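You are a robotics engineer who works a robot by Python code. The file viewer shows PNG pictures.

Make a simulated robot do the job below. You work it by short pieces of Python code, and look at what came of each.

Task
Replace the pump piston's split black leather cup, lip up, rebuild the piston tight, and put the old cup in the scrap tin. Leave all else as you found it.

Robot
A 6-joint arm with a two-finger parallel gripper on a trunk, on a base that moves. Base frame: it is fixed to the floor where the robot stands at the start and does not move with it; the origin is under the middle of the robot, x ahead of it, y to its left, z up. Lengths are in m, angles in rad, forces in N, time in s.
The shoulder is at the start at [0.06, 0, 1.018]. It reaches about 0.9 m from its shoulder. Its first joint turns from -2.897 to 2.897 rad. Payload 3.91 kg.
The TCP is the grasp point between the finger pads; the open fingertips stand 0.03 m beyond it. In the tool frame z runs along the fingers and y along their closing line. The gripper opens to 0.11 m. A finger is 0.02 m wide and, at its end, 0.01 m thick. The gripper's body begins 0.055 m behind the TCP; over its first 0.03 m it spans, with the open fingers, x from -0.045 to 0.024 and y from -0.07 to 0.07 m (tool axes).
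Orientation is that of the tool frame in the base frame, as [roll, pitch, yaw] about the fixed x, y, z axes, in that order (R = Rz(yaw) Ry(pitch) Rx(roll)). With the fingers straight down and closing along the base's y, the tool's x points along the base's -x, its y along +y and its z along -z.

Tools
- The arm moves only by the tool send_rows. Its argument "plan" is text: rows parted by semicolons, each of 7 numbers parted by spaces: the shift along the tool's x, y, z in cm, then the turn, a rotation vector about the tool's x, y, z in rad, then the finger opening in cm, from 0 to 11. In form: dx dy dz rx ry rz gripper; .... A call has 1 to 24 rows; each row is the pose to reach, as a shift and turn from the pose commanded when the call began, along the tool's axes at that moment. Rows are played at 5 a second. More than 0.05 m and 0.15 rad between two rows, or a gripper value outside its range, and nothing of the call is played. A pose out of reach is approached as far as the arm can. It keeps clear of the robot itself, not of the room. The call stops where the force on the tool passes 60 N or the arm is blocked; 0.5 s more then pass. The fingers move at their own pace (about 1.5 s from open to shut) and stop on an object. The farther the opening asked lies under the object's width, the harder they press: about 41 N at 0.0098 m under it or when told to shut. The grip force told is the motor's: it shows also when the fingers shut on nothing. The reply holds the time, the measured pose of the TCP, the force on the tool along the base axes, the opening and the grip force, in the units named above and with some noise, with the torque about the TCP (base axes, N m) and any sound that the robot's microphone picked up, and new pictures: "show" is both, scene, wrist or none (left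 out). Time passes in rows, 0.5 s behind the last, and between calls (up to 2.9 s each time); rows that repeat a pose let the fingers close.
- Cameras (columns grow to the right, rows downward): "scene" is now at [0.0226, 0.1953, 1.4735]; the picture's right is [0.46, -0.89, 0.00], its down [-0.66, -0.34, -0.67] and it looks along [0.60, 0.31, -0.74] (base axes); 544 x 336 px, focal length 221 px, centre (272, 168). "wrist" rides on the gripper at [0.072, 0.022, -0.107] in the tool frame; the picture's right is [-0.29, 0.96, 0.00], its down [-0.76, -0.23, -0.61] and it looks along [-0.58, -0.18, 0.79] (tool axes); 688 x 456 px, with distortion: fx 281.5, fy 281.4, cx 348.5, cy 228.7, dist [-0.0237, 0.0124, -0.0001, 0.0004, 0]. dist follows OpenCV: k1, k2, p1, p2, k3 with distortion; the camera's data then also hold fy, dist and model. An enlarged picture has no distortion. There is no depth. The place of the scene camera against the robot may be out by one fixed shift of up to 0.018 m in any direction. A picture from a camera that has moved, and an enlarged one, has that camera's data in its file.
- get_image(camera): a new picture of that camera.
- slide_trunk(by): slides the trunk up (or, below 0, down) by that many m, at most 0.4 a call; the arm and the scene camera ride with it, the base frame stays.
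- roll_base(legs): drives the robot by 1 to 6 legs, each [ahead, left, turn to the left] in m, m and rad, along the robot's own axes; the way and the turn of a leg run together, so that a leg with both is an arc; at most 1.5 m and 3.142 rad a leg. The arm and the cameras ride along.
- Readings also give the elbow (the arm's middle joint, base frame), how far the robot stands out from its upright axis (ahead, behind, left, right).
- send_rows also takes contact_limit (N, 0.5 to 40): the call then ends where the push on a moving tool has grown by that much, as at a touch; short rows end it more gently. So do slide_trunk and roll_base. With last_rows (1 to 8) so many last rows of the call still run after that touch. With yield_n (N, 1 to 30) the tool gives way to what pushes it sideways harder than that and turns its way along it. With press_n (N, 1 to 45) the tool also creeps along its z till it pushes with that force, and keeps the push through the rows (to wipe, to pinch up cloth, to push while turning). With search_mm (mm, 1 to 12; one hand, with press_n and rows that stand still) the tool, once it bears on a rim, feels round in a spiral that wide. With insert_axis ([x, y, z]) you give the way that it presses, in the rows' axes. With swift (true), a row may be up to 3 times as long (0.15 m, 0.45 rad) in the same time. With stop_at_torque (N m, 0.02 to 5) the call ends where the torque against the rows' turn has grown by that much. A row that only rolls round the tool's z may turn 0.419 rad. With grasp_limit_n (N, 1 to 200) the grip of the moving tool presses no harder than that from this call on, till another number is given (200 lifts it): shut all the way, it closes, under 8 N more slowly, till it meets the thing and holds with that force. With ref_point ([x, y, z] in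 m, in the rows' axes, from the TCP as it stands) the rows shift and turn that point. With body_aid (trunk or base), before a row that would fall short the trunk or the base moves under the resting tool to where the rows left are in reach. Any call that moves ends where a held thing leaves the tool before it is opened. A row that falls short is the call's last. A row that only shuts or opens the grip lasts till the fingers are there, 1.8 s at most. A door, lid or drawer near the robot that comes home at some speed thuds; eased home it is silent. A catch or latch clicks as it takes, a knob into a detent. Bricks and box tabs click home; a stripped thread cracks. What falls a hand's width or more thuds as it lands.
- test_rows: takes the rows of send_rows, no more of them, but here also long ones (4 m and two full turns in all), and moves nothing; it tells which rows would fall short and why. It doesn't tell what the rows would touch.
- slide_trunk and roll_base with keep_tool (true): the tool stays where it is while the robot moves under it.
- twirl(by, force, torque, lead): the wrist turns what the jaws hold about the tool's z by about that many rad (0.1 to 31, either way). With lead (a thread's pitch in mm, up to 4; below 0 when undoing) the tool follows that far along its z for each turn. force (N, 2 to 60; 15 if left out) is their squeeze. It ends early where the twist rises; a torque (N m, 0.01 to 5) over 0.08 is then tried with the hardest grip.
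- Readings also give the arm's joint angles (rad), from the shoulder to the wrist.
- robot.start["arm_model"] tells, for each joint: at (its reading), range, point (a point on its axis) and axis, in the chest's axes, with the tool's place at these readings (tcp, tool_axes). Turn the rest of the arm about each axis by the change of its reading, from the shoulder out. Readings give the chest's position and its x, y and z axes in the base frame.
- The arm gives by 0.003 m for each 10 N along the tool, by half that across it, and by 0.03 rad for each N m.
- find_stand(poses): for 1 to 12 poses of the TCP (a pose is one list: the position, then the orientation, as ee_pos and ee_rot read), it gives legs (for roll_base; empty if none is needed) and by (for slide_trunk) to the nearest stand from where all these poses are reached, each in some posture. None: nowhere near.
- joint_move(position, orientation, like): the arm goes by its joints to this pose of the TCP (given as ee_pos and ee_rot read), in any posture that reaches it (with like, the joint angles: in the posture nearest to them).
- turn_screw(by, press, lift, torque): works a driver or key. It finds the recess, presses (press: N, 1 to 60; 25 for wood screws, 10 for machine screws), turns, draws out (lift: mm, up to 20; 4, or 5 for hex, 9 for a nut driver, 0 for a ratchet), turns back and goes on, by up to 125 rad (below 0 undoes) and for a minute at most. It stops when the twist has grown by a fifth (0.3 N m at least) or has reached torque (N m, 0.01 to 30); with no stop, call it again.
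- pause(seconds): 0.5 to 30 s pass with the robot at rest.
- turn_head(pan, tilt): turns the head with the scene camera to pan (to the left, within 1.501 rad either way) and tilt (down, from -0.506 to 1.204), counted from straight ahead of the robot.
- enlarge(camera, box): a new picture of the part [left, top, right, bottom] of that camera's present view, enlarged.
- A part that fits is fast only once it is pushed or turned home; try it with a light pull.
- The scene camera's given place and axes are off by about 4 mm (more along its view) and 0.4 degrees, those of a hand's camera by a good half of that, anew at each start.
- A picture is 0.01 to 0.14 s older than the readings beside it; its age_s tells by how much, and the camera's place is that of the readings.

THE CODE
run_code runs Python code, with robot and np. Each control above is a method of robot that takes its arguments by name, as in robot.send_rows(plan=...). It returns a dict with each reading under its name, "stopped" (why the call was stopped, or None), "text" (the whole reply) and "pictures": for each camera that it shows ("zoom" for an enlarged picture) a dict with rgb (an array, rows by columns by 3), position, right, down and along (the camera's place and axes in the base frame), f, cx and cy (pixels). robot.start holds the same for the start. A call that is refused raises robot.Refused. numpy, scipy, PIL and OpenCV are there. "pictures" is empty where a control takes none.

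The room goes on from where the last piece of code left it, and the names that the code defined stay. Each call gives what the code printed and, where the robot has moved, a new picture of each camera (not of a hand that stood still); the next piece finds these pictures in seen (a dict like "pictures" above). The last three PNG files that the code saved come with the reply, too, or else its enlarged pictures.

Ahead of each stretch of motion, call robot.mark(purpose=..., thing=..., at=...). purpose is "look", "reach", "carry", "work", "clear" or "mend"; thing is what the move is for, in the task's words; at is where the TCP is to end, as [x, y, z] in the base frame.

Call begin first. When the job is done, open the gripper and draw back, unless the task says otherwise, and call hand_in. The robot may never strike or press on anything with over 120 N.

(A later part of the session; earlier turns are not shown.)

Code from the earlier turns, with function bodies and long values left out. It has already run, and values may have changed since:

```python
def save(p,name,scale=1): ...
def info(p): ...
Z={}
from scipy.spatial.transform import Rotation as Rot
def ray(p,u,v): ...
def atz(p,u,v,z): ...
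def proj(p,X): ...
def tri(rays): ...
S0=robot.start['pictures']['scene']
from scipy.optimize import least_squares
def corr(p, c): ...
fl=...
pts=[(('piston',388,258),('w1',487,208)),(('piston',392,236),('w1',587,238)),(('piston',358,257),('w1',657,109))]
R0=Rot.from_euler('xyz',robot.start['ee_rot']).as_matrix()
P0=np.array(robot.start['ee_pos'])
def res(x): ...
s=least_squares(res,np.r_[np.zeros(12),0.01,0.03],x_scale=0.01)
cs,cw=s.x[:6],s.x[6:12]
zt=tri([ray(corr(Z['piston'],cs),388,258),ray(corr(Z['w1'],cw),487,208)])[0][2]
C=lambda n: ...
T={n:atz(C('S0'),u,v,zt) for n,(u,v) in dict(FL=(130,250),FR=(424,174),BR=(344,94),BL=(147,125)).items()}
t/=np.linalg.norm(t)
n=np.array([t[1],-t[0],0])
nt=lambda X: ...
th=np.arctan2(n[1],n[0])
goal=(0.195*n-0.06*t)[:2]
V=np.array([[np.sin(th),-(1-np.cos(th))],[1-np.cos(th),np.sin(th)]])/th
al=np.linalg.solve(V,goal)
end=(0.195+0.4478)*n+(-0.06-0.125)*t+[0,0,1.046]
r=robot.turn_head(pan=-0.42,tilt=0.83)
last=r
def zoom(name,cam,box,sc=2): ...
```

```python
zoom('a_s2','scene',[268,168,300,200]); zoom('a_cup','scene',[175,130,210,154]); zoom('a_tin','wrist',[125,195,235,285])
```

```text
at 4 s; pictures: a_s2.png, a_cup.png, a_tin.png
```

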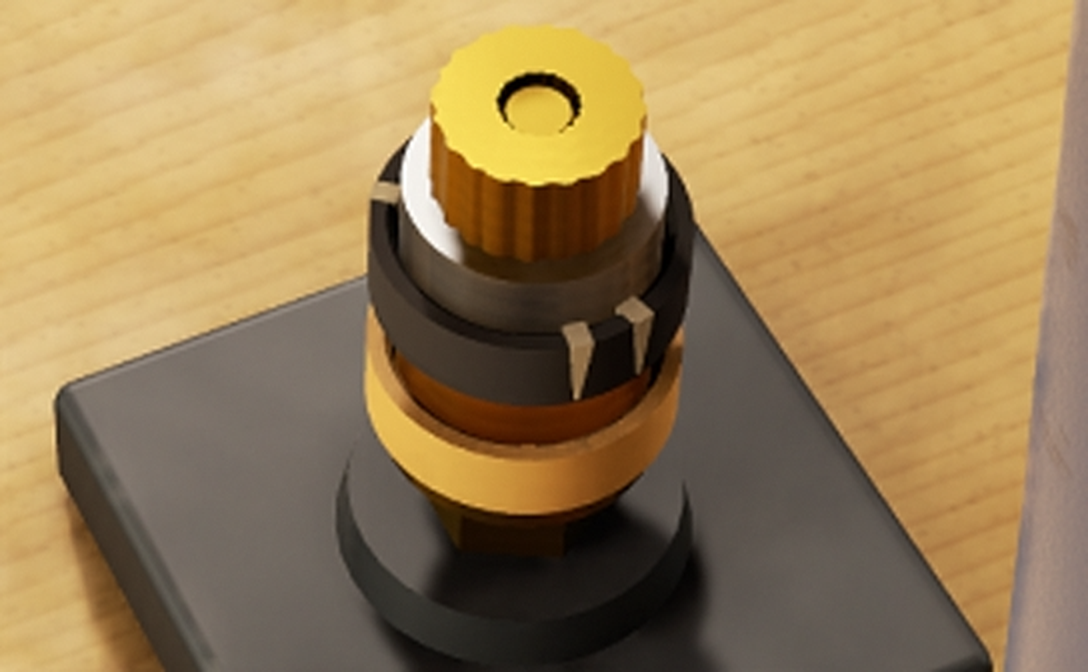

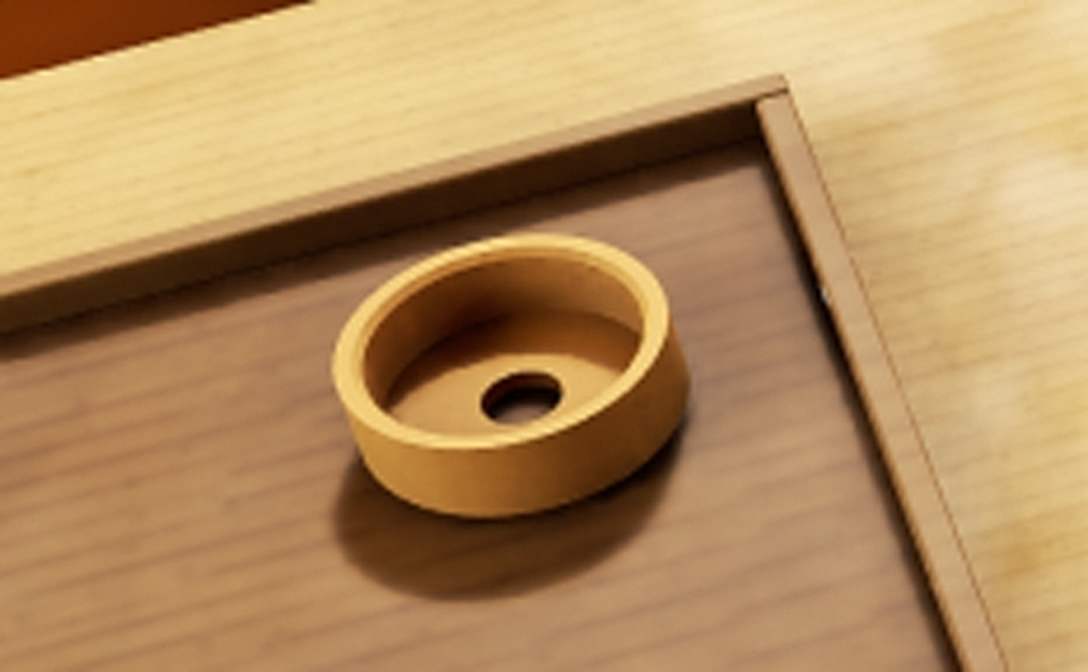

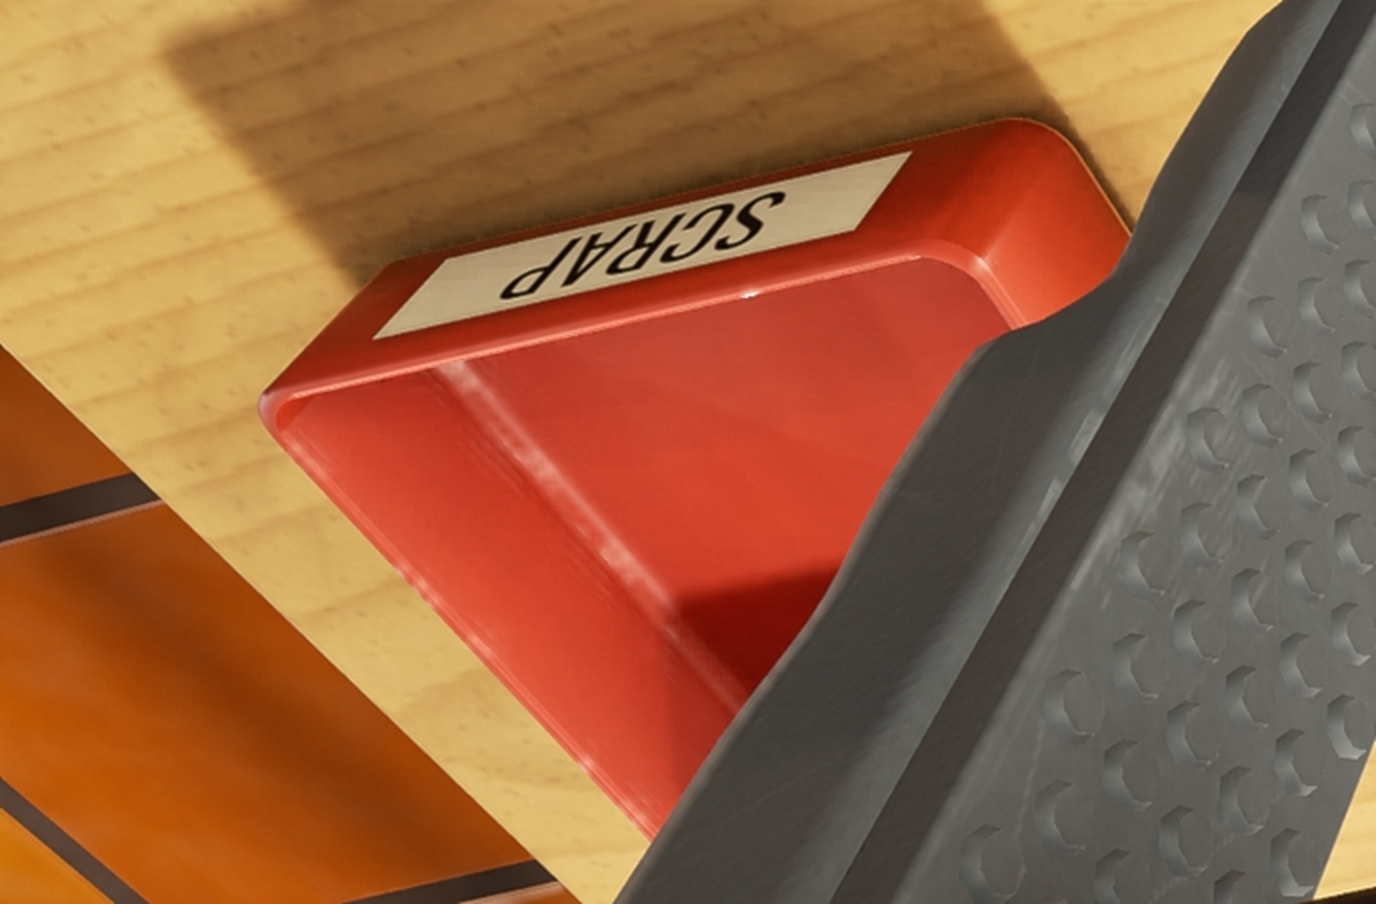

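```python
for k in ['piston','tray','tin','p2','p3','cup','s2','s3','s4','S0','S1']: Z[k]['cam']='scene'
for k in ['w1','w2','w3','W1']: Z[k]['cam']='wrist'
def C(k): return corr(Z[k],cs if Z[k]['cam']=='scene' else cw)
def R2(k,u,v): return ray(C(k),u/2,v/2)
nutc,e=tri([R2('a_s2',539,104),R2('a_w2',682,537),R2('p3',574,174)]); print(nutc,e)
print(tri([R2('a_s2',539,104),R2('a_w2',682,537)]))
print('crack1 top',tri([R2('a_s2',577,332),R2('a_w2',630,66)]))
print('crack1 tip',tri([R2('a_s2',578,399),R2('a_w2',625,9)]))
print('crack2 top',tri([R2('a_s2',635,307),R2('a_w2',488,130)]))
print('crack3 top',tri([R2('a_s2',386,191),R2('a_w2',965,587)]))
print('tin label',tri([ray(C('tin'),249,231),R2('a_tin',855,230)]),tri([ray(C('tin'),386,208),R2('a_tin',373,339)]),tri([ray(C('tin'),239,260),R2('a_tin',911,152)]))
def circ(c,r,z,N=90):
    a=np.linspace(0,2*np.pi,N); return np.c_[c[0]+r*np.cos(a),c[1]+r*np.sin(a),np.full(N,z)]
def fitcirc(k,uvs,z):
    P=np.array([atz(C(k),u/2,v/2,z)[:2] for u,v in uvs])
    s=least_squares(lambda x:np.linalg.norm(P-x[:2],axis=1)-x[2],[*P.mean(0),0.02]); return s.x.round(4),np.abs(s.fun).max().round(4)
def fitaxis(k,uvs,c,z0):
    def f(x):
        P=np.array([atz(C(k),u/2,v/2,x[0])[:2] for u,v in uvs]); return np.linalg.norm(P-c[:2],axis=1)-x[1]
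    s=least_squares(f,[z0,0.02],x_scale=0.01); return s.x.round(4),np.abs(s.fun).max().round(4)
c_s=atz(C('a_s2'),539/2,104/2,nutc[2])
print('nut top',fitaxis('a_s2',[(430,100),(647,110),(540,25),(538,186)],c_s,0.92))
print('nut bot',fitaxis('a_s2',[(433,195),(462,240),(530,264),(600,248),(638,205)],c_s,0.9))
print('foll top',fitaxis('a_s2',[(401,180),(420,235),(470,270),(530,283),(650,232),(668,185),(420,130)],c_s,0.9))
print('cup top',fitaxis('a_s2',[(371,215),(385,280),(440,327),(530,349),(660,307),(693,225),(390,165),(675,170)],c_s,0.9))
print('cup bot',fitaxis('a_s2',[(371,310),(420,372),(520,405),(600,395),(650,366),(686,305)],c_s,0.88))
print('low cup top',fitaxis('a_s2',[(367,345),(400,413),(470,452),(530,461),(620,437),(683,350)],c_s,0.86))
print('low cup bot',fitaxis('a_s2',[(368,420),(410,478),(470,508),(530,515),(620,490),(678,420)],c_s,0.86))
print('new cup',fitcirc('a_cup',[(332,375),(360,428),(450,451),(560,430),(650,365),(670,305),(620,249),(540,233),(440,252),(370,298)],zt+0.02))
print('cup hole',tri([R2('a_cup',521,398),R2('cup',571,360)]))
```

```text
[0.5726736  0.30298332 0.92874312] [0.001143005628999852, 0.0016970966549621853, 0.0005549958642702846]
(array([0.57268204, 0.30327409, 0.92866858]), [0.0014196594434729242, 0.0014196594434730716])
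crack1 top (array([0.55294388, 0.29005933, 0.90179551]), [0.0011911480331358575, 0.001191148033135857])
crack1 tip (array([0.5510221 , 0.28890673, 0.88788281]), [0.00137307560261782, 0.0013730756026179409])
crack2 top (array([0.56062496, 0.28309519, 0.90147571]), [0.001233895012367674, 0.0012338950123676807])
crack3 top (array([0.57050292, 0.32688392, 0.90192   ]), [0.0017352734958569042, 0.0017352734958568242])
tin label (array([0.84859307, 0.18025985, 0.81751539]), [0.0007143766752168536, 0.0007143766752170078]) (array([0.89882592, 0.11958877, 0.81932924]), [0.0017746840205571778, 0.0017746840205574799]) (array([0.84898158, 0.17979392, 0.79694122]), [0.0005471872073658111, 0.0005471872073659836])
nut top (array([0.9287, 0.0163]), np.float64(0.0002))
nut bot (array([0.9102, 0.0162]), np.float64(0.0002))
foll top (array([0.9107, 0.0205]), np.float64(0.0004))
cup top (array([0.9003, 0.0252]), np.float64(0.0005))
cup bot (array([0.8868, 0.0255]), np.float64(0.0005))
low cup top (array([0.8725, 0.0255]), np.float64(0.0005))
low cup bot (array([0.8588, 0.026 ]), np.float64(0.0004))
new cup (array([0.7032, 0.7599, 0.0256]), np.float64(0.0006))
cup hole (array([0.7085166 , 0.76509989, 0.80410906]), [0.0003147062169483089, 0.000314706216948155])
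at 4 s; pictures: none, as the robot has not moved
```

```python
from scipy.spatial.transform import Slerp
def pose(r): return np.array(r['ee_pos']),Rot.from_euler('xyz',r['ee_rot'])
def down(yaw,tilt=0.0):
    # fingers down, tool -x along azimuth yaw; tilt leans the fingertips outward along that azimuth
    return Rot.from_euler('z',yaw)*Rot.from_euler('y',-tilt)*Rot.from_matrix(np.diag([-1.,1,-1]))
cmd=dict(p=np.array([0.59755,0.30855,1.04635]),R=pose(last)[1],g=11.0)
def rows_txt(poses):
    out=[]
    for p,R,g in poses:
        d=cmd['R'].inv().apply(np.array(p)-cmd['p'])*100; rv=(cmd['R'].inv()*R).as_rotvec()
        out.append(' '.join(f'{v:.4f}' for v in [*d,*rv,g]))
    return '; '.join(out)
LOG=[]
def show(r):
    print({k:r[k] for k in ['clock','ee_pos','ee_rot','force','torque','gripper_width','grip_force','joint angles','stopped'] if k in r})
    std=('clock','ee_pos','ee_rot','force:','torque','gripper_width','grip_force','joint angles','elbow','trunk travel','robot x','stands out','chest','head pan')
    for l in r['text'].split('\n'):
        if not l.startswith(std): print('   >>',l)
def play(poses,**kw):
    global last
    r=robot.send_rows(plan=rows_txt(poses),**kw); last=r; LOG.append(r); show(r)
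    if r['stopped'] is None and not any(k in kw for k in('press_n','yield_n')):
        cmd.update(p=np.array(poses[-1][0],float),R=poses[-1][1],g=poses[-1][2])
    else:
        cmd.update(p=pose(r)[0],g=poses[-1][2])
    return r
def path(wps,R=None,g=None,vmax=0.04,wmax=0.12,blend=0.04,N=None,rspan=(0,1),gspan=(0,0.8)):
    P=[cmd['p']]+[np.array(w,float) for w in wps]; R=cmd['R'] if R is None else R; g=cmd['g'] if g is None else g
    D=[P[0]]
    for i in range(1,len(P)-1):
        a,b,c=P[i-1],P[i],P[i+1]; la,lc=np.linalg.norm(a-b),np.linalg.norm(c-b)
        ra=min(blend,la*(0.5 if i>1 else 0.9)); rc=min(blend,lc*(0.5 if i<len(P)-2 else 0.9))
        p0=b+(a-b)/la*ra; p2=b+(c-b)/lc*rc
        D+=[(1-u)**2*p0+2*u*(1-u)*b+u*u*p2 for u in np.linspace(0,1,12)]
    D=np.array(D+[P[-1]]); L=np.r_[0,np.cumsum(np.linalg.norm(np.diff(D,axis=0),axis=1)+1e-9)]
    ang=(cmd['R'].inv()*R).magnitude()/(rspan[1]-rspan[0])
    if N is None: N=int(max(3,np.ceil(max(L[-1]/vmax,ang/wmax)*1.36)))
    uu=np.linspace(0,1,401); v=np.clip(np.minimum(uu,1-uu)/0.25,0,1); ss=np.cumsum(v); ss/=ss[-1]
    sl=Slerp([0,1],Rot.concatenate([cmd['R'],R])); out=[]
    for i in range(1,N+1):
        s=np.interp(i/N,uu,ss); p=np.array([np.interp(s*L[-1],L,D[:,k]) for k in range(3)])
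        fr=float(np.clip((s-rspan[0])/(rspan[1]-rspan[0]),0,1)); fg=float(np.clip((s-gspan[0])/(gspan[1]-gspan[0]),0,1))
        out.append((p,sl(fr),cmd['g']+(g-cmd['g'])*fg))
    return out
H=0.757
tgt=[0.5727,0.3030,0.975]
robot.mark(purpose='reach',thing='piston nut',at=[0.5727,0.3030,0.943])
r=play(path([tgt],down(H),5.2,vmax=0.025))
def boxaround(cam,X,hw,hh):
    p=robot.get_image(camera=cam)['pictures'][cam]; u,v=proj(corr(p,cs if cam=='scene' else cw),X)[0]
    h,w=p['rgb'].shape[:2]
    return [max(0,u-hw),max(0,v-hh),min(w,u+hw),min(h,v+hh)]
zoom('b_w','wrist',boxaround('wrist',nutc,110,72)); zoom('b_s','scene',boxaround('scene',nutc,32,20))
```

```text
{'clock': 5.4, 'ee_pos': [0.5732, 0.3028, 0.9758], 'ee_rot': [-3.14, -0.004, -2.389], 'force': [0.3, 0.5, -0.1], 'torque': [0.0, 0.0, -0.02], 'gripper_width': 0.0514, 'grip_force': 0.0, 'joint angles': [0.295, 0.368, 0.0, 1.707, -0.002, 1.07, -0.295], 'stopped': None}
   >> joints allow a turn about the tool's z of: [3.316, -2.618]
at 5 s; pictures: scene, wrist, b_w.png, b_s.png
```

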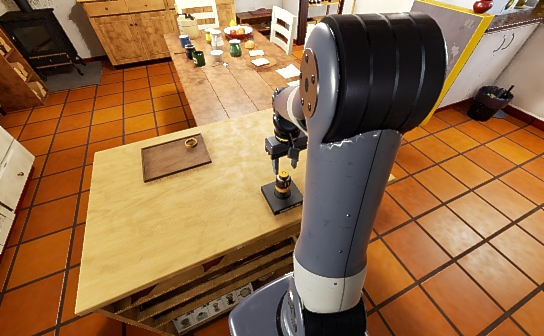

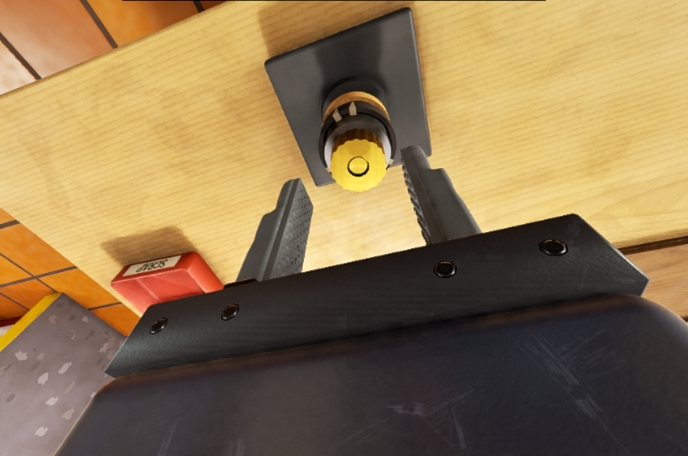

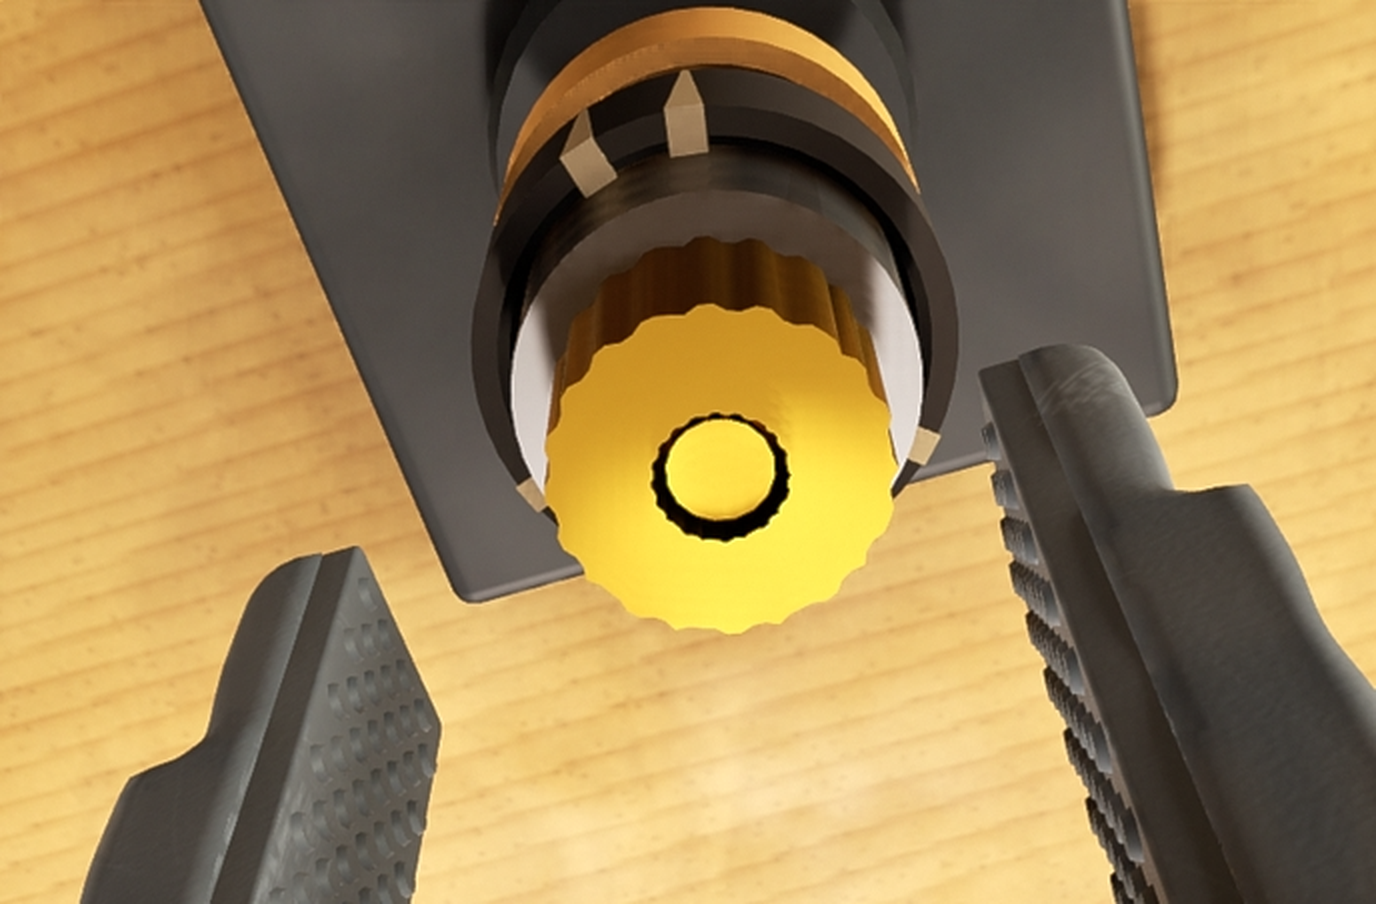

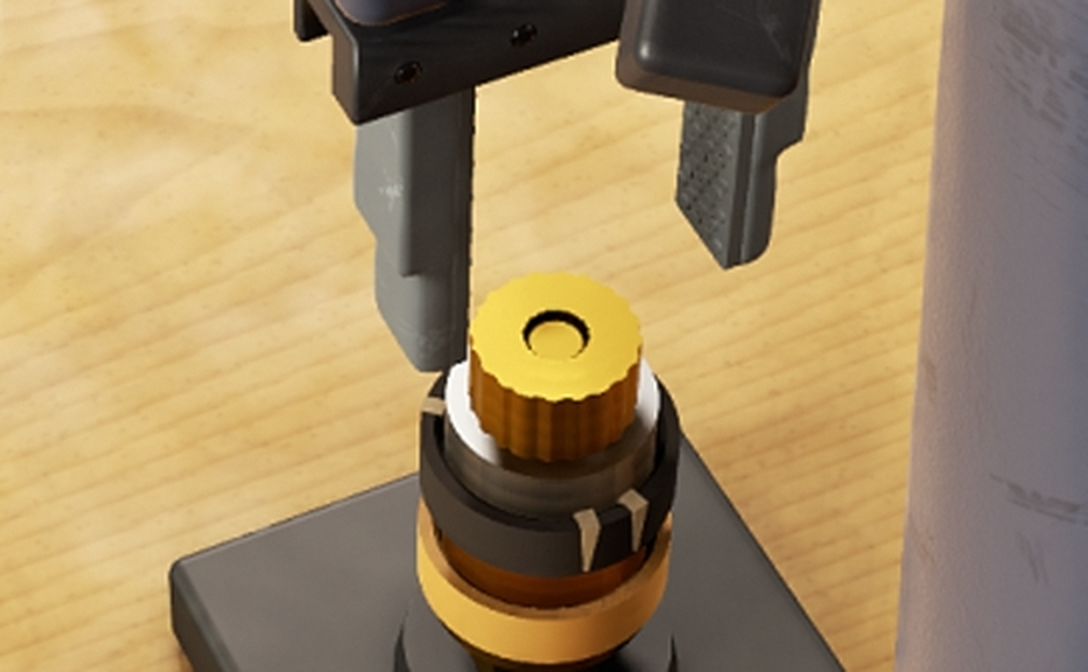

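```python
OBS={'nut':[('a_s2',539,104),('a_w2',682,537),('b_w',721,477),('b_s',556,335)],
'c1top':[('a_s2',577,332),('a_w2',630,66),('b_w',686,131)],
'c1tip':[('a_s2',578,399),('a_w2',625,7),('b_w',684,68)],
'c2top':[('a_s2',635,307),('a_w2',488,130),('b_w',588,168)],
'c3top':[('a_s2',386,191),('a_w2',965,587),('b_w',920,446)]}
PB=pose(last); wb=last['gripper_width']
# fingertip corners: picture, pose, width, sx, sy, u, v
FING=[('w3',(P0,Rot.from_matrix(R0)),0.1101,1,-1,630,619),('w3',(P0,Rot.from_matrix(R0)),0.1101,-1,-1,681,702),('w3',(P0,Rot.from_matrix(R0)),0.1101,1,1,1298,432),('w3',(P0,Rot.from_matrix(R0)),0.1101,-1,1,1304,545),
('b_w',PB,wb,1,-1,358,546),('b_w',PB,wb,-1,-1,442,722),('b_w',PB,wb,1,1,978,369),('b_s',PB,wb,1,-1,725,268),('b_s',PB,wb,-1,-1,675,202)]
cs0,cw0=cs.copy(),cw.copy()
def BA():
    names=list(OBS); X0=[tri([R2(*o) for o in OBS[k]])[0] for k in names]
    def f(x):
        a,b=x[:6],x[6:12]; hw,tz,dy=x[12:15]; Xs=x[15:].reshape(-1,3); out=[]
        cc=lambda k:corr(Z[k],a if Z[k]['cam']=='scene' else b)
        def rr(k,X,u,v):
            p=cc(k); d=(X-p['position'])@p['along']; return list((proj(p,X)[0]-[u/2-.25,v/2-.25])/p['f']*d/0.0003)
        for nme,X in zip(names,Xs):
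            for k,u,v in OBS[nme]: out+=rr(k,X,u,v)
        for k,(p,R),w,sx,sy,u,v in FING: out+=rr(k,p+R.apply([sx*hw,sy*(w/2+dy),tz]),u,v)
        out+=list((a[:3]-cs0[:3])/0.008)+list((a[3:]-cs0[3:])/0.005)+list(b[:2]/0.0025)+[b[2]/0.004]+list((b[3:]-cw0[3:])/0.003)+[(hw-0.01)/0.001,(tz-0.03)/0.0005,dy/0.001]
        return np.array(out)
    s=least_squares(f,np.r_[cs,cw,0.0093,0.0295,0,np.ravel(X0)],x_scale=0.01)
    cov=np.linalg.inv(s.jac.T@s.jac); sd=np.sqrt(np.diag(cov))
    print(s.x[:15].round(4)); print(s.fun.round(1))
    for i,k in enumerate(names): print(k,s.x[15+3*i:18+3*i].round(4),sd[15+3*i:18+3*i].round(4))
    return s.x[:6],s.x[6:12],dict(zip(names,s.x[15:].reshape(-1,3)))
cs,cw,PT=BA()
nutc=PT['nut']
c_s=atz(C('a_s2'),539/2,104/2,nutc[2]); c_w=atz(C('b_w'),721/2,477/2,nutc[2])
print('foll top',fitaxis('a_s2',[(401,180),(420,235),(470,270),(530,283),(650,232),(668,185),(420,130)],c_s,0.9))
print('foll top w',fitaxis('b_w',[(511,390),(540,285),(620,211),(715,189),(820,217),(895,295),(923,400),(525,470)],c_w,0.9))
print('cup top w',fitaxis('b_w',[(472,350),(490,255),(520,200),(630,119),(750,103),(850,146),(925,230),(958,340),(945,420),(495,455)],c_w,0.9))
for i in range(4):
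    q=robot.get_image(camera='wrist'); print({k:v for k,v in q.items() if k not in('pictures','text')}, q['pictures']['wrist']['position'],q['pictures']['wrist']['along'])
```

```text
[ 0.0034  0.0111  0.0106 -0.0005 -0.0014  0.0122 -0.0038  0.0017  0.0042
 -0.0079  0.0082  0.0007  0.0094  0.03    0.0008]
[-0.3 -0.4  1.3  0.5 -1.3 -0.8  0.3  0.1  0.7 -0.1  1.6  0.8 -0.9 -0.9
  0.1 -0.1  1.1  0.4 -1.  -0.5  0.5 -0.1  1.5  0.5 -1.  -0.5 -1.7 -1.2
  0.6 -0.  -2.2 -1.4  0.5  2.3  0.2  3.8  0.4  0.9  0.7 -0.3  0.5 -2.2
 -0.9 -1.9 -1.3 -0.7 -0.6  1.2  1.   0.7 -0.2  0.1  0.3  0.6 -0.4  1.2
 -1.5  0.7  1.  -1.6  2.3  1.8 -0.6 -0.1  0.8]
nut [0.5713 0.305  0.9317] [0.0006 0.0004 0.0012]
c1top [0.5517 0.292  0.905 ] [0.0005 0.0004 0.0014]
c1tip [0.5497 0.291  0.8914] [0.0006 0.0004 0.0016]
c2top [0.5592 0.2851 0.9048] [0.0006 0.0004 0.0014]
c3top [0.5692 0.3288 0.9052] [0.0006 0.0005 0.0015]
foll top (array([0.9139, 0.0204]), np.float64(0.0005))
foll top w (array([0.9144, 0.0206]), np.float64(0.0004))
cup top w (array([0.9044, 0.0255]), np.float64(0.0004))
{'stopped': None, 'taken': ''} [0.5059 0.2697 1.0833] [ 0.5441  0.269  -0.7948]
{'stopped': None, 'taken': ''} [0.5059 0.2697 1.0833] [ 0.5441  0.269  -0.7948]
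{'stopped': None, 'taken': ''} [0.5059 0.2697 1.0833] [ 0.5441  0.269  -0.7948]
{'stopped': None, 'taken': ''} [0.5059 0.2697 1.0833] [ 0.5441  0.269  -0.7948]
at 5 s; pictures: none, as the robot has not moved
```

```python
def camA(p): return np.c_[p['right'],p['down'],p['along']]
for k,(p,R) in [('w3',(P0,Rot.from_matrix(R0))),('a_w2',(np.array([0.5976,0.3084,1.0463]),Rot.from_euler('xyz',[3.141,-0.002,-2.389]))),('b_w',PB)]:
    print(k,R.inv().apply(Z[k]['position']-p).round(4),(R.inv().as_matrix()@camA(Z[k])).T.round(4).ravel())
print(info(seen['wrist']))
```

```text
w3 [ 0.0724  0.0221 -0.1066] [-0.2935  0.9559  0.     -0.7593 -0.233  -0.6076 -0.5807 -0.1783  0.7943]
a_w2 [ 0.0728  0.0209 -0.1086] [-2.896e-01  9.572e-01  9.000e-04 -7.596e-01 -2.293e-01 -6.086e-01
 -5.823e-01 -1.768e-01  7.934e-01]
b_w [ 0.0722  0.0217 -0.1072] [-0.2884  0.9574 -0.002  -0.7587 -0.2298 -0.6096 -0.5842 -0.1743  0.7927]
{'position': array([0.5059, 0.2697, 1.0833]), 'right': array([-4.439e-01,  8.960e-01, -7.000e-04]), 'down': array([0.712 , 0.3532, 0.6069]), 'along': array([ 0.5441,  0.269 , -0.7948]), 'f': 281.5, 'cx': 348.5, 'cy': 228.7, 'fy': 281.4, 'dist': array([-0.0237,  0.0124, -0.0001,  0.0004,  0.    ]), 'model': 'radial', 'age_s': 0.057}
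at 5 s; pictures: none, as the robot has not moved
```

```python
Mt=np.array([0.0723,0.0219,-0.1069])
MR=Rot.from_matrix(down(0).inv().as_matrix()@camA(Z['w3']))
def toolpose(p):
    R=Rot.from_matrix(camA(p))*MR.inv(); return np.array(p['position'])-R.apply(Mt),R
for k in('w3','a_w2','b_w'): p,R=toolpose(Z[k]); print(k,p.round(4),R.as_euler('xyz').round(4))
FING=[(f[0],toolpose(Z['w3' if f[0]=='w3' else 'b_w']))+f[2:] for f in FING]
cs,cw,PT=BA(); nutc=PT['nut']
p,R=toolpose(Z['b_w']); print('nut in tool',R.inv().apply(nutc-p))
c_s=atz(C('a_s2'),539/2,104/2,nutc[2]); c_w=atz(C('b_w'),721/2,477/2,nutc[2])
print('foll top',fitaxis('a_s2',[(401,180),(420,235),(470,270),(530,283),(650,232),(668,185),(420,130)],c_s,0.9))
print('foll top w',fitaxis('b_w',[(511,390),(540,285),(620,211),(715,189),(820,217),(895,295),(923,400),(525,470)],c_w,0.9))
print('cup top w',fitaxis('b_w',[(472,350),(490,255),(520,200),(630,119),(750,103),(850,146),(925,230),(958,340),(945,420),(495,455)],c_w,0.9))
```

```text
w3 [ 0.4476 -0.125   1.0461] [-3.1416  0.     -3.1416]
a_w2 [0.598  0.3075 1.0481] [ 3.1415e+00 -1.0000e-03 -2.3875e+00]
b_w [0.5735 0.3033 0.9763] [ 3.1414e+00 -9.0000e-04 -2.3863e+00]
[ 0.003   0.0104  0.0099 -0.0009 -0.0012  0.0096 -0.0037  0.002   0.0037
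 -0.0072  0.0082  0.0013  0.0095  0.03    0.001 ]
[-0.1 -0.3  1.5  0.5 -1.  -0.5  0.6  0.2  0.7 -0.1  1.5  0.7 -0.8 -0.7
 -0.  -0.1  1.   0.3 -1.  -0.4  0.5  0.   1.5  0.4 -1.  -0.3 -1.4 -1.
  0.7 -0.  -2.  -1.2 -0.1  0.2 -0.3  2.  -0.1 -0.5  0.1 -1.4  0.7 -0.2
 -0.4  0.4 -0.5  0.7 -0.8  1.1  0.5  0.1 -0.2 -0.   0.3  0.6 -0.4  0.7
 -1.5  0.8  0.9 -1.4  2.3  2.  -0.5 -0.   1. ]
nut [0.5709 0.3051 0.9329] [0.0005 0.0004 0.0012]
c1top [0.5514 0.2921 0.9062] [0.0005 0.0004 0.0014]
c1tip [0.5493 0.291  0.8926] [0.0005 0.0004 0.0016]
c2top [0.5588 0.2852 0.9061] [0.0006 0.0004 0.0014]
c3top [0.5689 0.3288 0.9062] [0.0006 0.0005 0.0015]
nut in tool [0.00059671 0.00305843 0.0434337 ]
foll top (array([0.9151, 0.0203]), np.float64(0.0005))
foll top w (array([0.9157, 0.0205]), np.float64(0.0004))
cup top w (array([0.9057, 0.0253]), np.float64(0.0004))
at 5 s; pictures: none, as the robot has not moved
```

```python
pt,Rt=toolpose(Z['b_w'])
tgt=cmd['p']+Rt.apply([0.0004,0.0029,0.0280]); print(tgt)
robot.mark(purpose='reach',thing='piston nut',at=tgt.tolist())
r=play(path([tgt],None,4.1,vmax=0.015))
zoom('c_w','wrist',boxaround('wrist',nutc,110,72)); zoom('c_s','scene',boxaround('scene',nutc-[0,0,0.01],26,16))
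print(toolpose(Z['c_w'])[0])
```

```text
[0.57039731 0.30482404 0.94700106]
{'clock': 6.5, 'ee_pos': [0.5707, 0.3058, 0.9462], 'ee_rot': [-3.141, -0.005, -2.386], 'force': [-0.4, -0.2, -0.3], 'torque': [0.01, 0.02, 0.01], 'gripper_width': 0.0418, 'grip_force': 0.1, 'joint angles': [0.286, 0.412, 0.0, 1.747, -0.002, 0.986, -0.284], 'stopped': None}
   >> joints allow a turn about the tool's z of: [3.316, -2.618]
[0.5699801  0.30416337 0.947418  ]
at 6 s; pictures: scene, wrist, c_w.png, c_s.png
```

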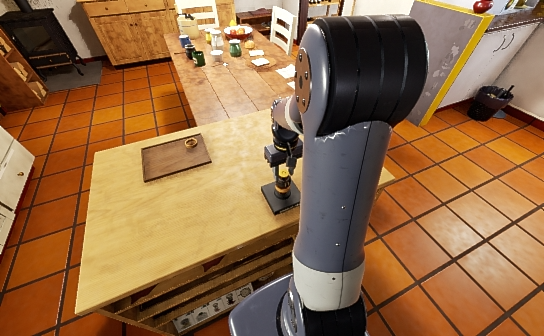

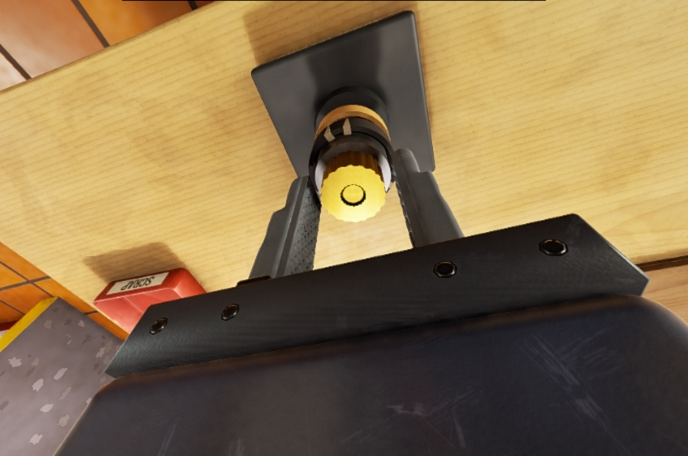

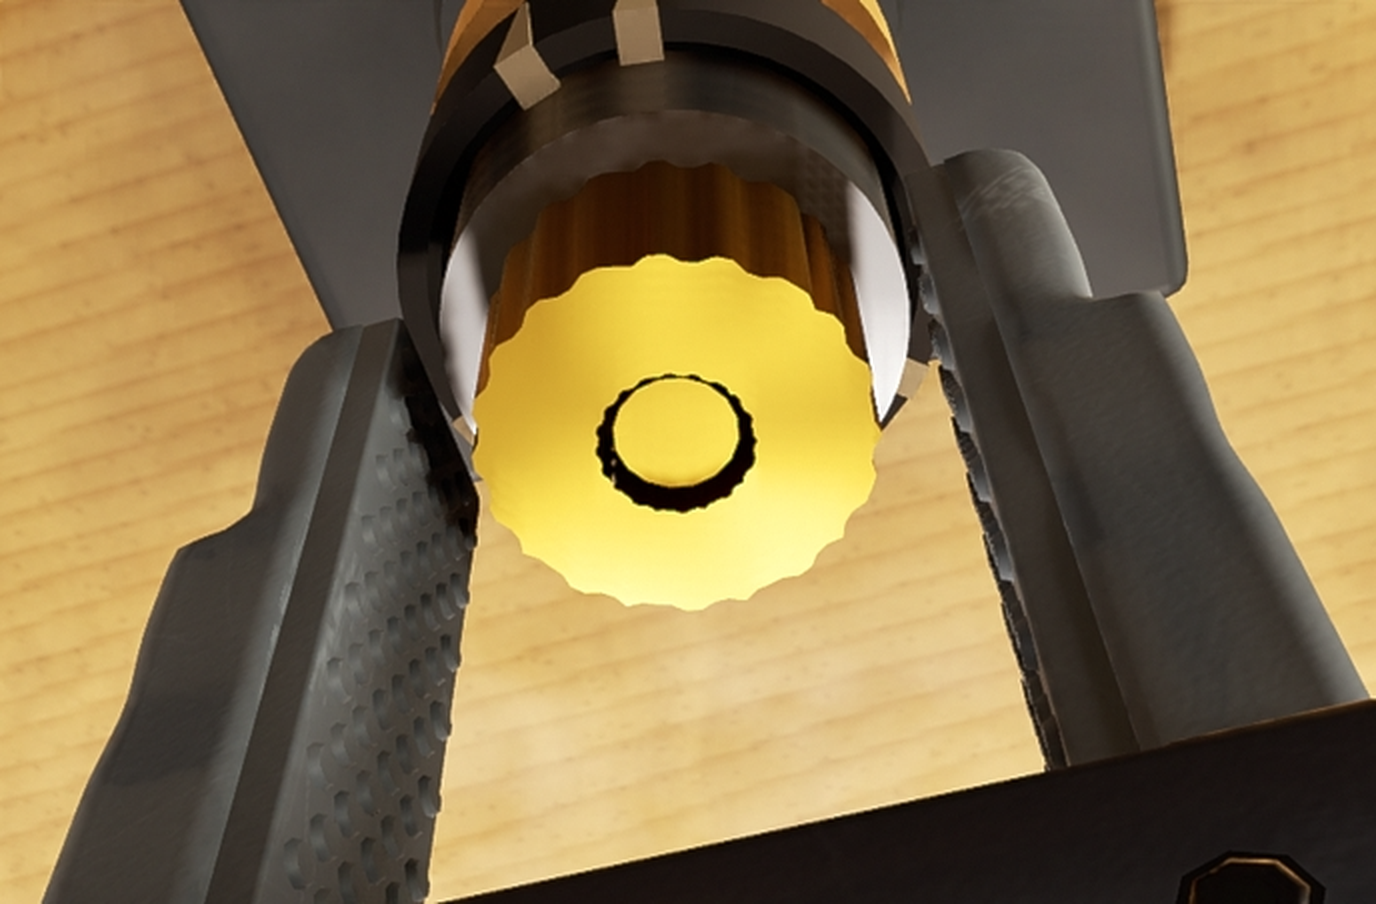

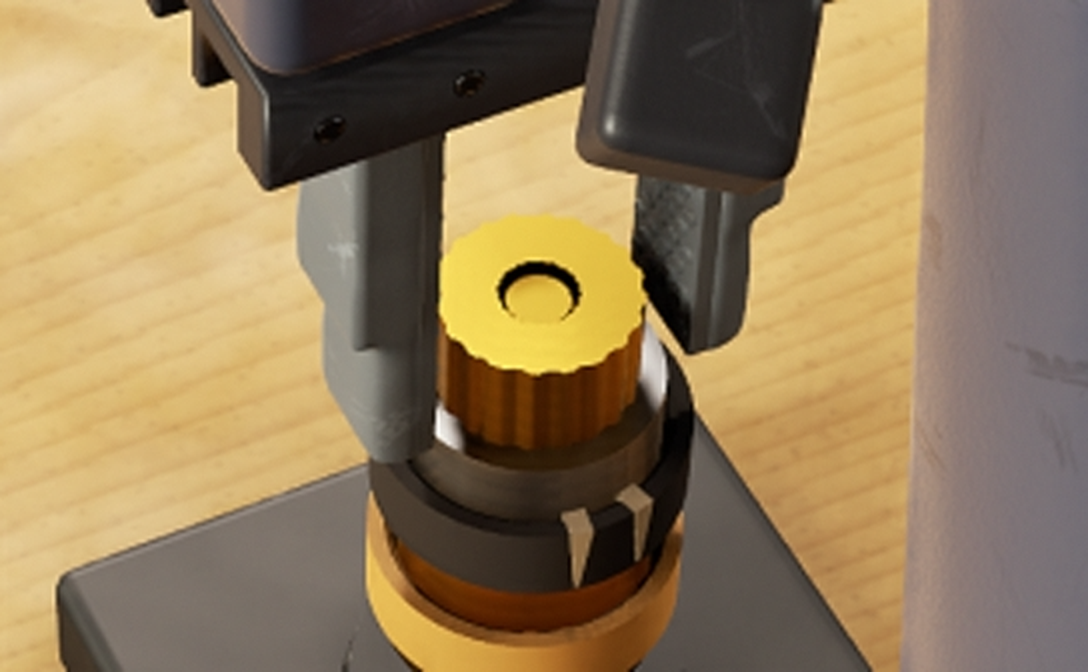

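```python
OBS['nut']+=[('c_w',676,443)]
OBS['c1top']+=[('c_w',639,35)]; OBS['c2top']+=[('c_w',528,78)]; OBS['c3top']+=[('c_w',909,379)]
wc=last['gripper_width']; PC=toolpose(Z['c_w'])
FING+=[('c_w',PC,wc,1,-1,402,317),('c_w',PC,wc,-1,-1,479,492),('c_w',PC,wc,1,1,904,177),('c_s',PC,wc,1,-1,689,355),('c_s',PC,wc,1,1,419,460)]
VIEW={'a_w2':0,'b_w':1,'c_w':2}; TV={'b_w':1,'b_s':1,'c_w':2,'c_s':2}
def BA2():
    names=list(OBS); X0=[tri([R2(*o) for o in OBS[k]])[0] for k in names]; nv=max(VIEW.values())+1
    def f(x):
        a,b=x[:6],x[6:12]; hw,tz,dy=x[12:15]; dv=x[15:15+3*nv].reshape(-1,3); Xs=x[15+3*nv:].reshape(-1,3); out=[]
        def cc(k):
            p=corr(Z[k],a if Z[k]['cam']=='scene' else b)
            if k in VIEW: p['position']=p['position']+dv[VIEW[k]]
            return p
        def rr(k,X,u,v,sg):
            p=cc(k); d=(X-p['position'])@p['along']; return list((proj(p,X)[0]-[u/2-.25,v/2-.25])/p['f']*d/sg)
        for nme,X in zip(names,Xs):
            for k,u,v in OBS[nme]: out+=rr(k,X,u,v,0.00015)
        for k,(p,R),w,sx,sy,u,v in FING: out+=rr(k,p+(dv[TV[k]] if k in TV else 0)+R.apply([sx*hw,sy*(w/2+dy),tz]),u,v,0.0003)
        out+=list((a[:3]-cs0[:3])/0.008)+list((a[3:]-cs0[3:])/0.005)+list(b[:2]/0.0025)+[b[2]/0.004]+list((b[3:]-cw0[3:])/0.004)+[(hw-0.01)/0.001,(tz-0.03)/0.0005,dy/0.001]+list(dv.ravel()/0.0006)
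        return np.array(out)
    s=least_squares(f,np.r_[cs,cw,0.0093,0.0295,0,np.zeros(3*nv),np.ravel(X0)],x_scale=0.01)
    cov=np.linalg.inv(s.jac.T@s.jac); sd=np.sqrt(np.diag(cov)); o=15+3*nv
    print(s.x[:o].round(4)); print(s.fun.round(1))
    for i,k in enumerate(names): print(k,s.x[o+3*i:o+3+3*i].round(4),sd[o+3*i:o+3+3*i].round(4))
    return s.x[:6],s.x[6:12],dict(zip(names,s.x[o:].reshape(-1,3))),s.x[15:o].reshape(-1,3)
cs,cw,PT,dv=BA2(); nutc=PT['nut']
print('nut in tool',PC[1].inv().apply(nutc-PC[0]-dv[2]))
c_s=atz(C('a_s2'),539/2,104/2,nutc[2]); c_w=atz(C('c_w'),676/2,443/2,nutc[2]-dv[2][2])
print('foll top',fitaxis('a_s2',[(401,180),(420,235),(470,270),(530,283),(650,232),(668,185),(420,130)],c_s,0.9))
print('foll top w',fitaxis('c_w',[(441,310),(465,220),(560,134),(670,110),(780,132),(870,205),(909,310),(900,380),(455,385)],c_w,0.9))
```

```text
[ 0.0068  0.0098  0.009  -0.0012 -0.0049  0.0108 -0.0026  0.003   0.0023
 -0.0016  0.001  -0.0036  0.0095  0.03    0.0015 -0.0002  0.0006 -0.0003
 -0.0002 -0.0009  0.0004  0.0004  0.0004 -0.    ]
[-1.3 -0.7 -0.3 -0.1 -0.7 -0.5 -0.   0.3 -0.3  0.   1.3 -0.   0.4  0.7
  0.6 -0.5  0.3 -0.   0.5  0.1 -0.1 -0.1  0.6  0.3  0.6  0.   0.5  0.1
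  0.6  0.4 -0.4 -0.4 -2.9 -1.5 -0.2 -0.6 -1.1 -1.2 -1.3 -0.1  1.2  0.
  0.4  1.3  0.3  0.4  0.7 -1.   0.7  0.2 -0.9  0.3  0.8  1.2 -0.9  1.8
  0.6  1.  -0.9  0.6 -1.3  1.6  1.8 -0.3  0.1  2.7  3.5 -1.8  0.3 -0.1
  0.1  0.5 -1.1  1.  -1.   1.2  0.6  0.3 -0.1  0.3 -0.5  0.1  1.5 -0.4
  1.  -0.5 -0.3 -1.5  0.6  0.7  0.6 -0.1]
nut [0.5699 0.3036 0.935 ] [0.0005 0.0004 0.0009]
c1top [0.5504 0.2906 0.9084] [0.0005 0.0004 0.001 ]
c1tip [0.5483 0.2895 0.8948] [0.0005 0.0004 0.0011]
c2top [0.5578 0.2837 0.9082] [0.0005 0.0004 0.001 ]
c3top [0.5678 0.3272 0.9084] [0.0005 0.0005 0.001 ]
nut in tool [ 0.00093894 -0.00024523  0.01235564]
foll top (array([0.9173, 0.0203]), np.float64(0.0005))
foll top w (array([0.9171, 0.0202]), np.float64(0.0003))
at 6 s; pictures: none, as the robot has not moved
```

```python
tgt=cmd['p']+cmd['R'].apply([0.0004,-0.0002,-0.0025])
robot.mark(purpose='reach',thing='piston nut',at=tgt.tolist())
r=play([(tgt,cmd['R'],4.1),(tgt,cmd['R'],2.0)])
zoom('d_w','wrist',boxaround('wrist',nutc,110,72)); zoom('d_s','scene',boxaround('scene',nutc-[0,0,0.01],26,16))
print(toolpose(Z['d_w'])[0],tgt)
```

```text
{'clock': 7.3, 'ee_pos': [0.5692, 0.3034, 0.9481], 'ee_rot': [-3.137, 0.003, -2.387], 'force': [-0.4, -1.6, -0.2], 'torque': [0.01, -0.08, 0.01], 'gripper_width': 0.0311, 'grip_force': 40.8, 'joint angles': [0.286, 0.403, 0.0, 1.752, -0.005, 0.981, -0.284], 'stopped': None}
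   >> joints allow a turn about the tool's z of: [3.316, -2.618]
[0.57003719 0.30397006 0.95013102] [0.5702439  0.30440397 0.94950106]
at 7 s; pictures: scene, wrist, d_w.png, d_s.png
```

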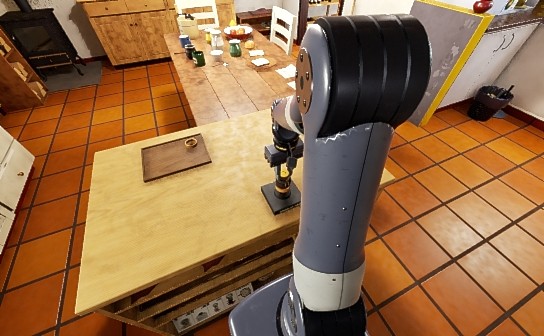

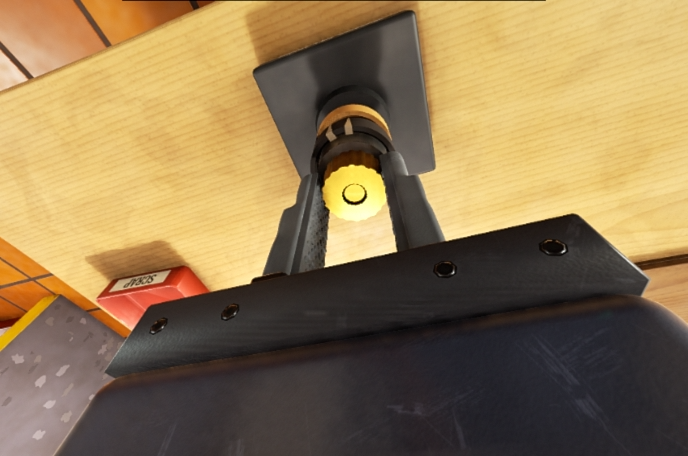

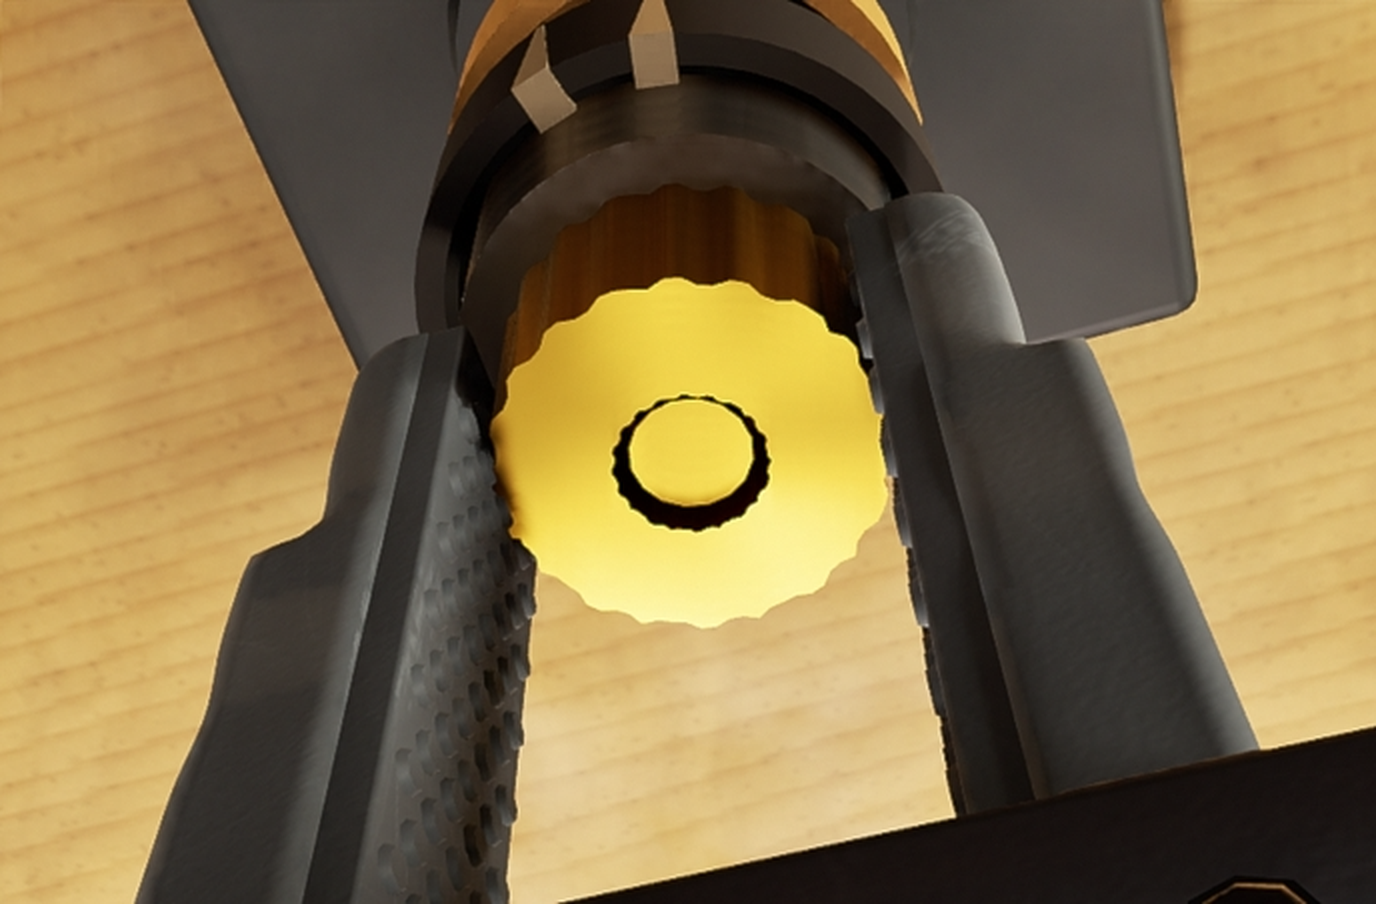

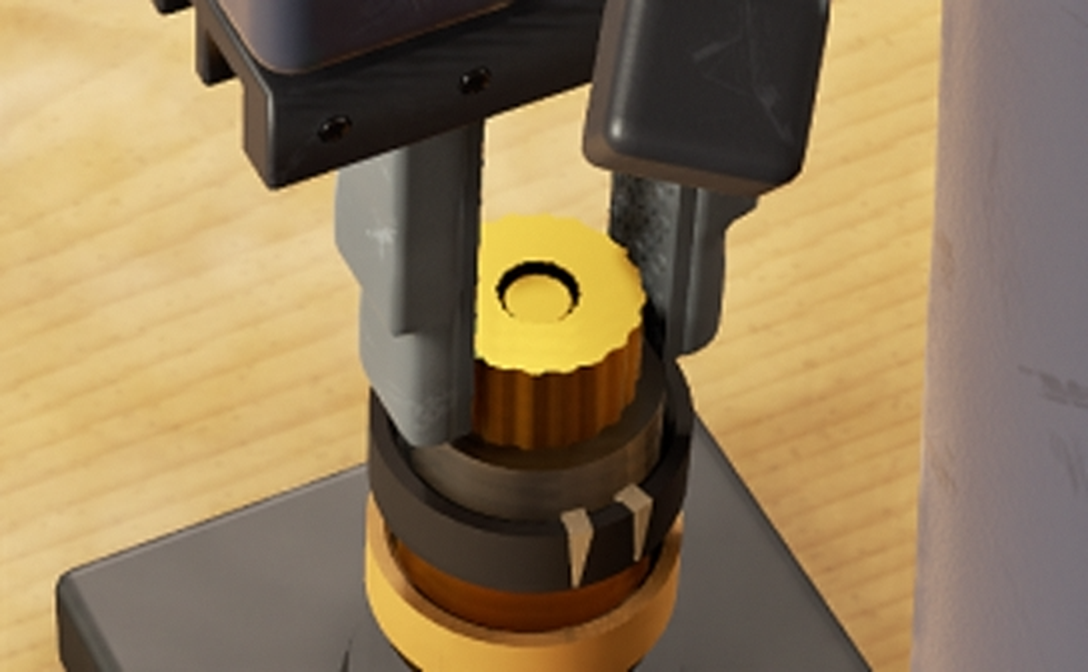

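```python
NUT_GRIP=cmd['p'].copy(); RD=cmd['R']
robot.mark(purpose='work',thing='piston nut',at=(NUT_GRIP+[0,0,0.002]).tolist())
r=robot.twirl(by=-6.28,force=20,torque=1.5,lead=-2.0); last=r; show(r)
zoom('e_w','wrist',boxaround('wrist',nutc,110,72)); zoom('e_s','scene',boxaround('scene',nutc-[0,0,0.01],26,16))
print(toolpose(Z['e_w'])[0],toolpose(Z['e_w'])[1].as_euler('xyz'))
```

```text
{'clock': 24.8, 'ee_pos': [0.5715, 0.3048, 0.9503], 'ee_rot': [-3.141, 0.0, -2.381], 'force': [-0.1, 0.3, 0.1], 'torque': [0.02, 0.01, -0.01], 'gripper_width': 0.0486, 'grip_force': 0.1, 'joint angles': [0.29, 0.405, 0.0, 1.738, 0.0, 0.998, -0.295], 'stopped': None}
   >> mean force: [-0.78, -0.2, -1.41]
   >> fingers rolled: -6.283
   >> strokes: 4
[0.57226203 0.30577657 0.9533943 ] [ 3.14121697e+00  3.48799054e-05 -2.37848088e+00]
at 25 s; pictures: scene, wrist, e_w.png, e_s.png
```

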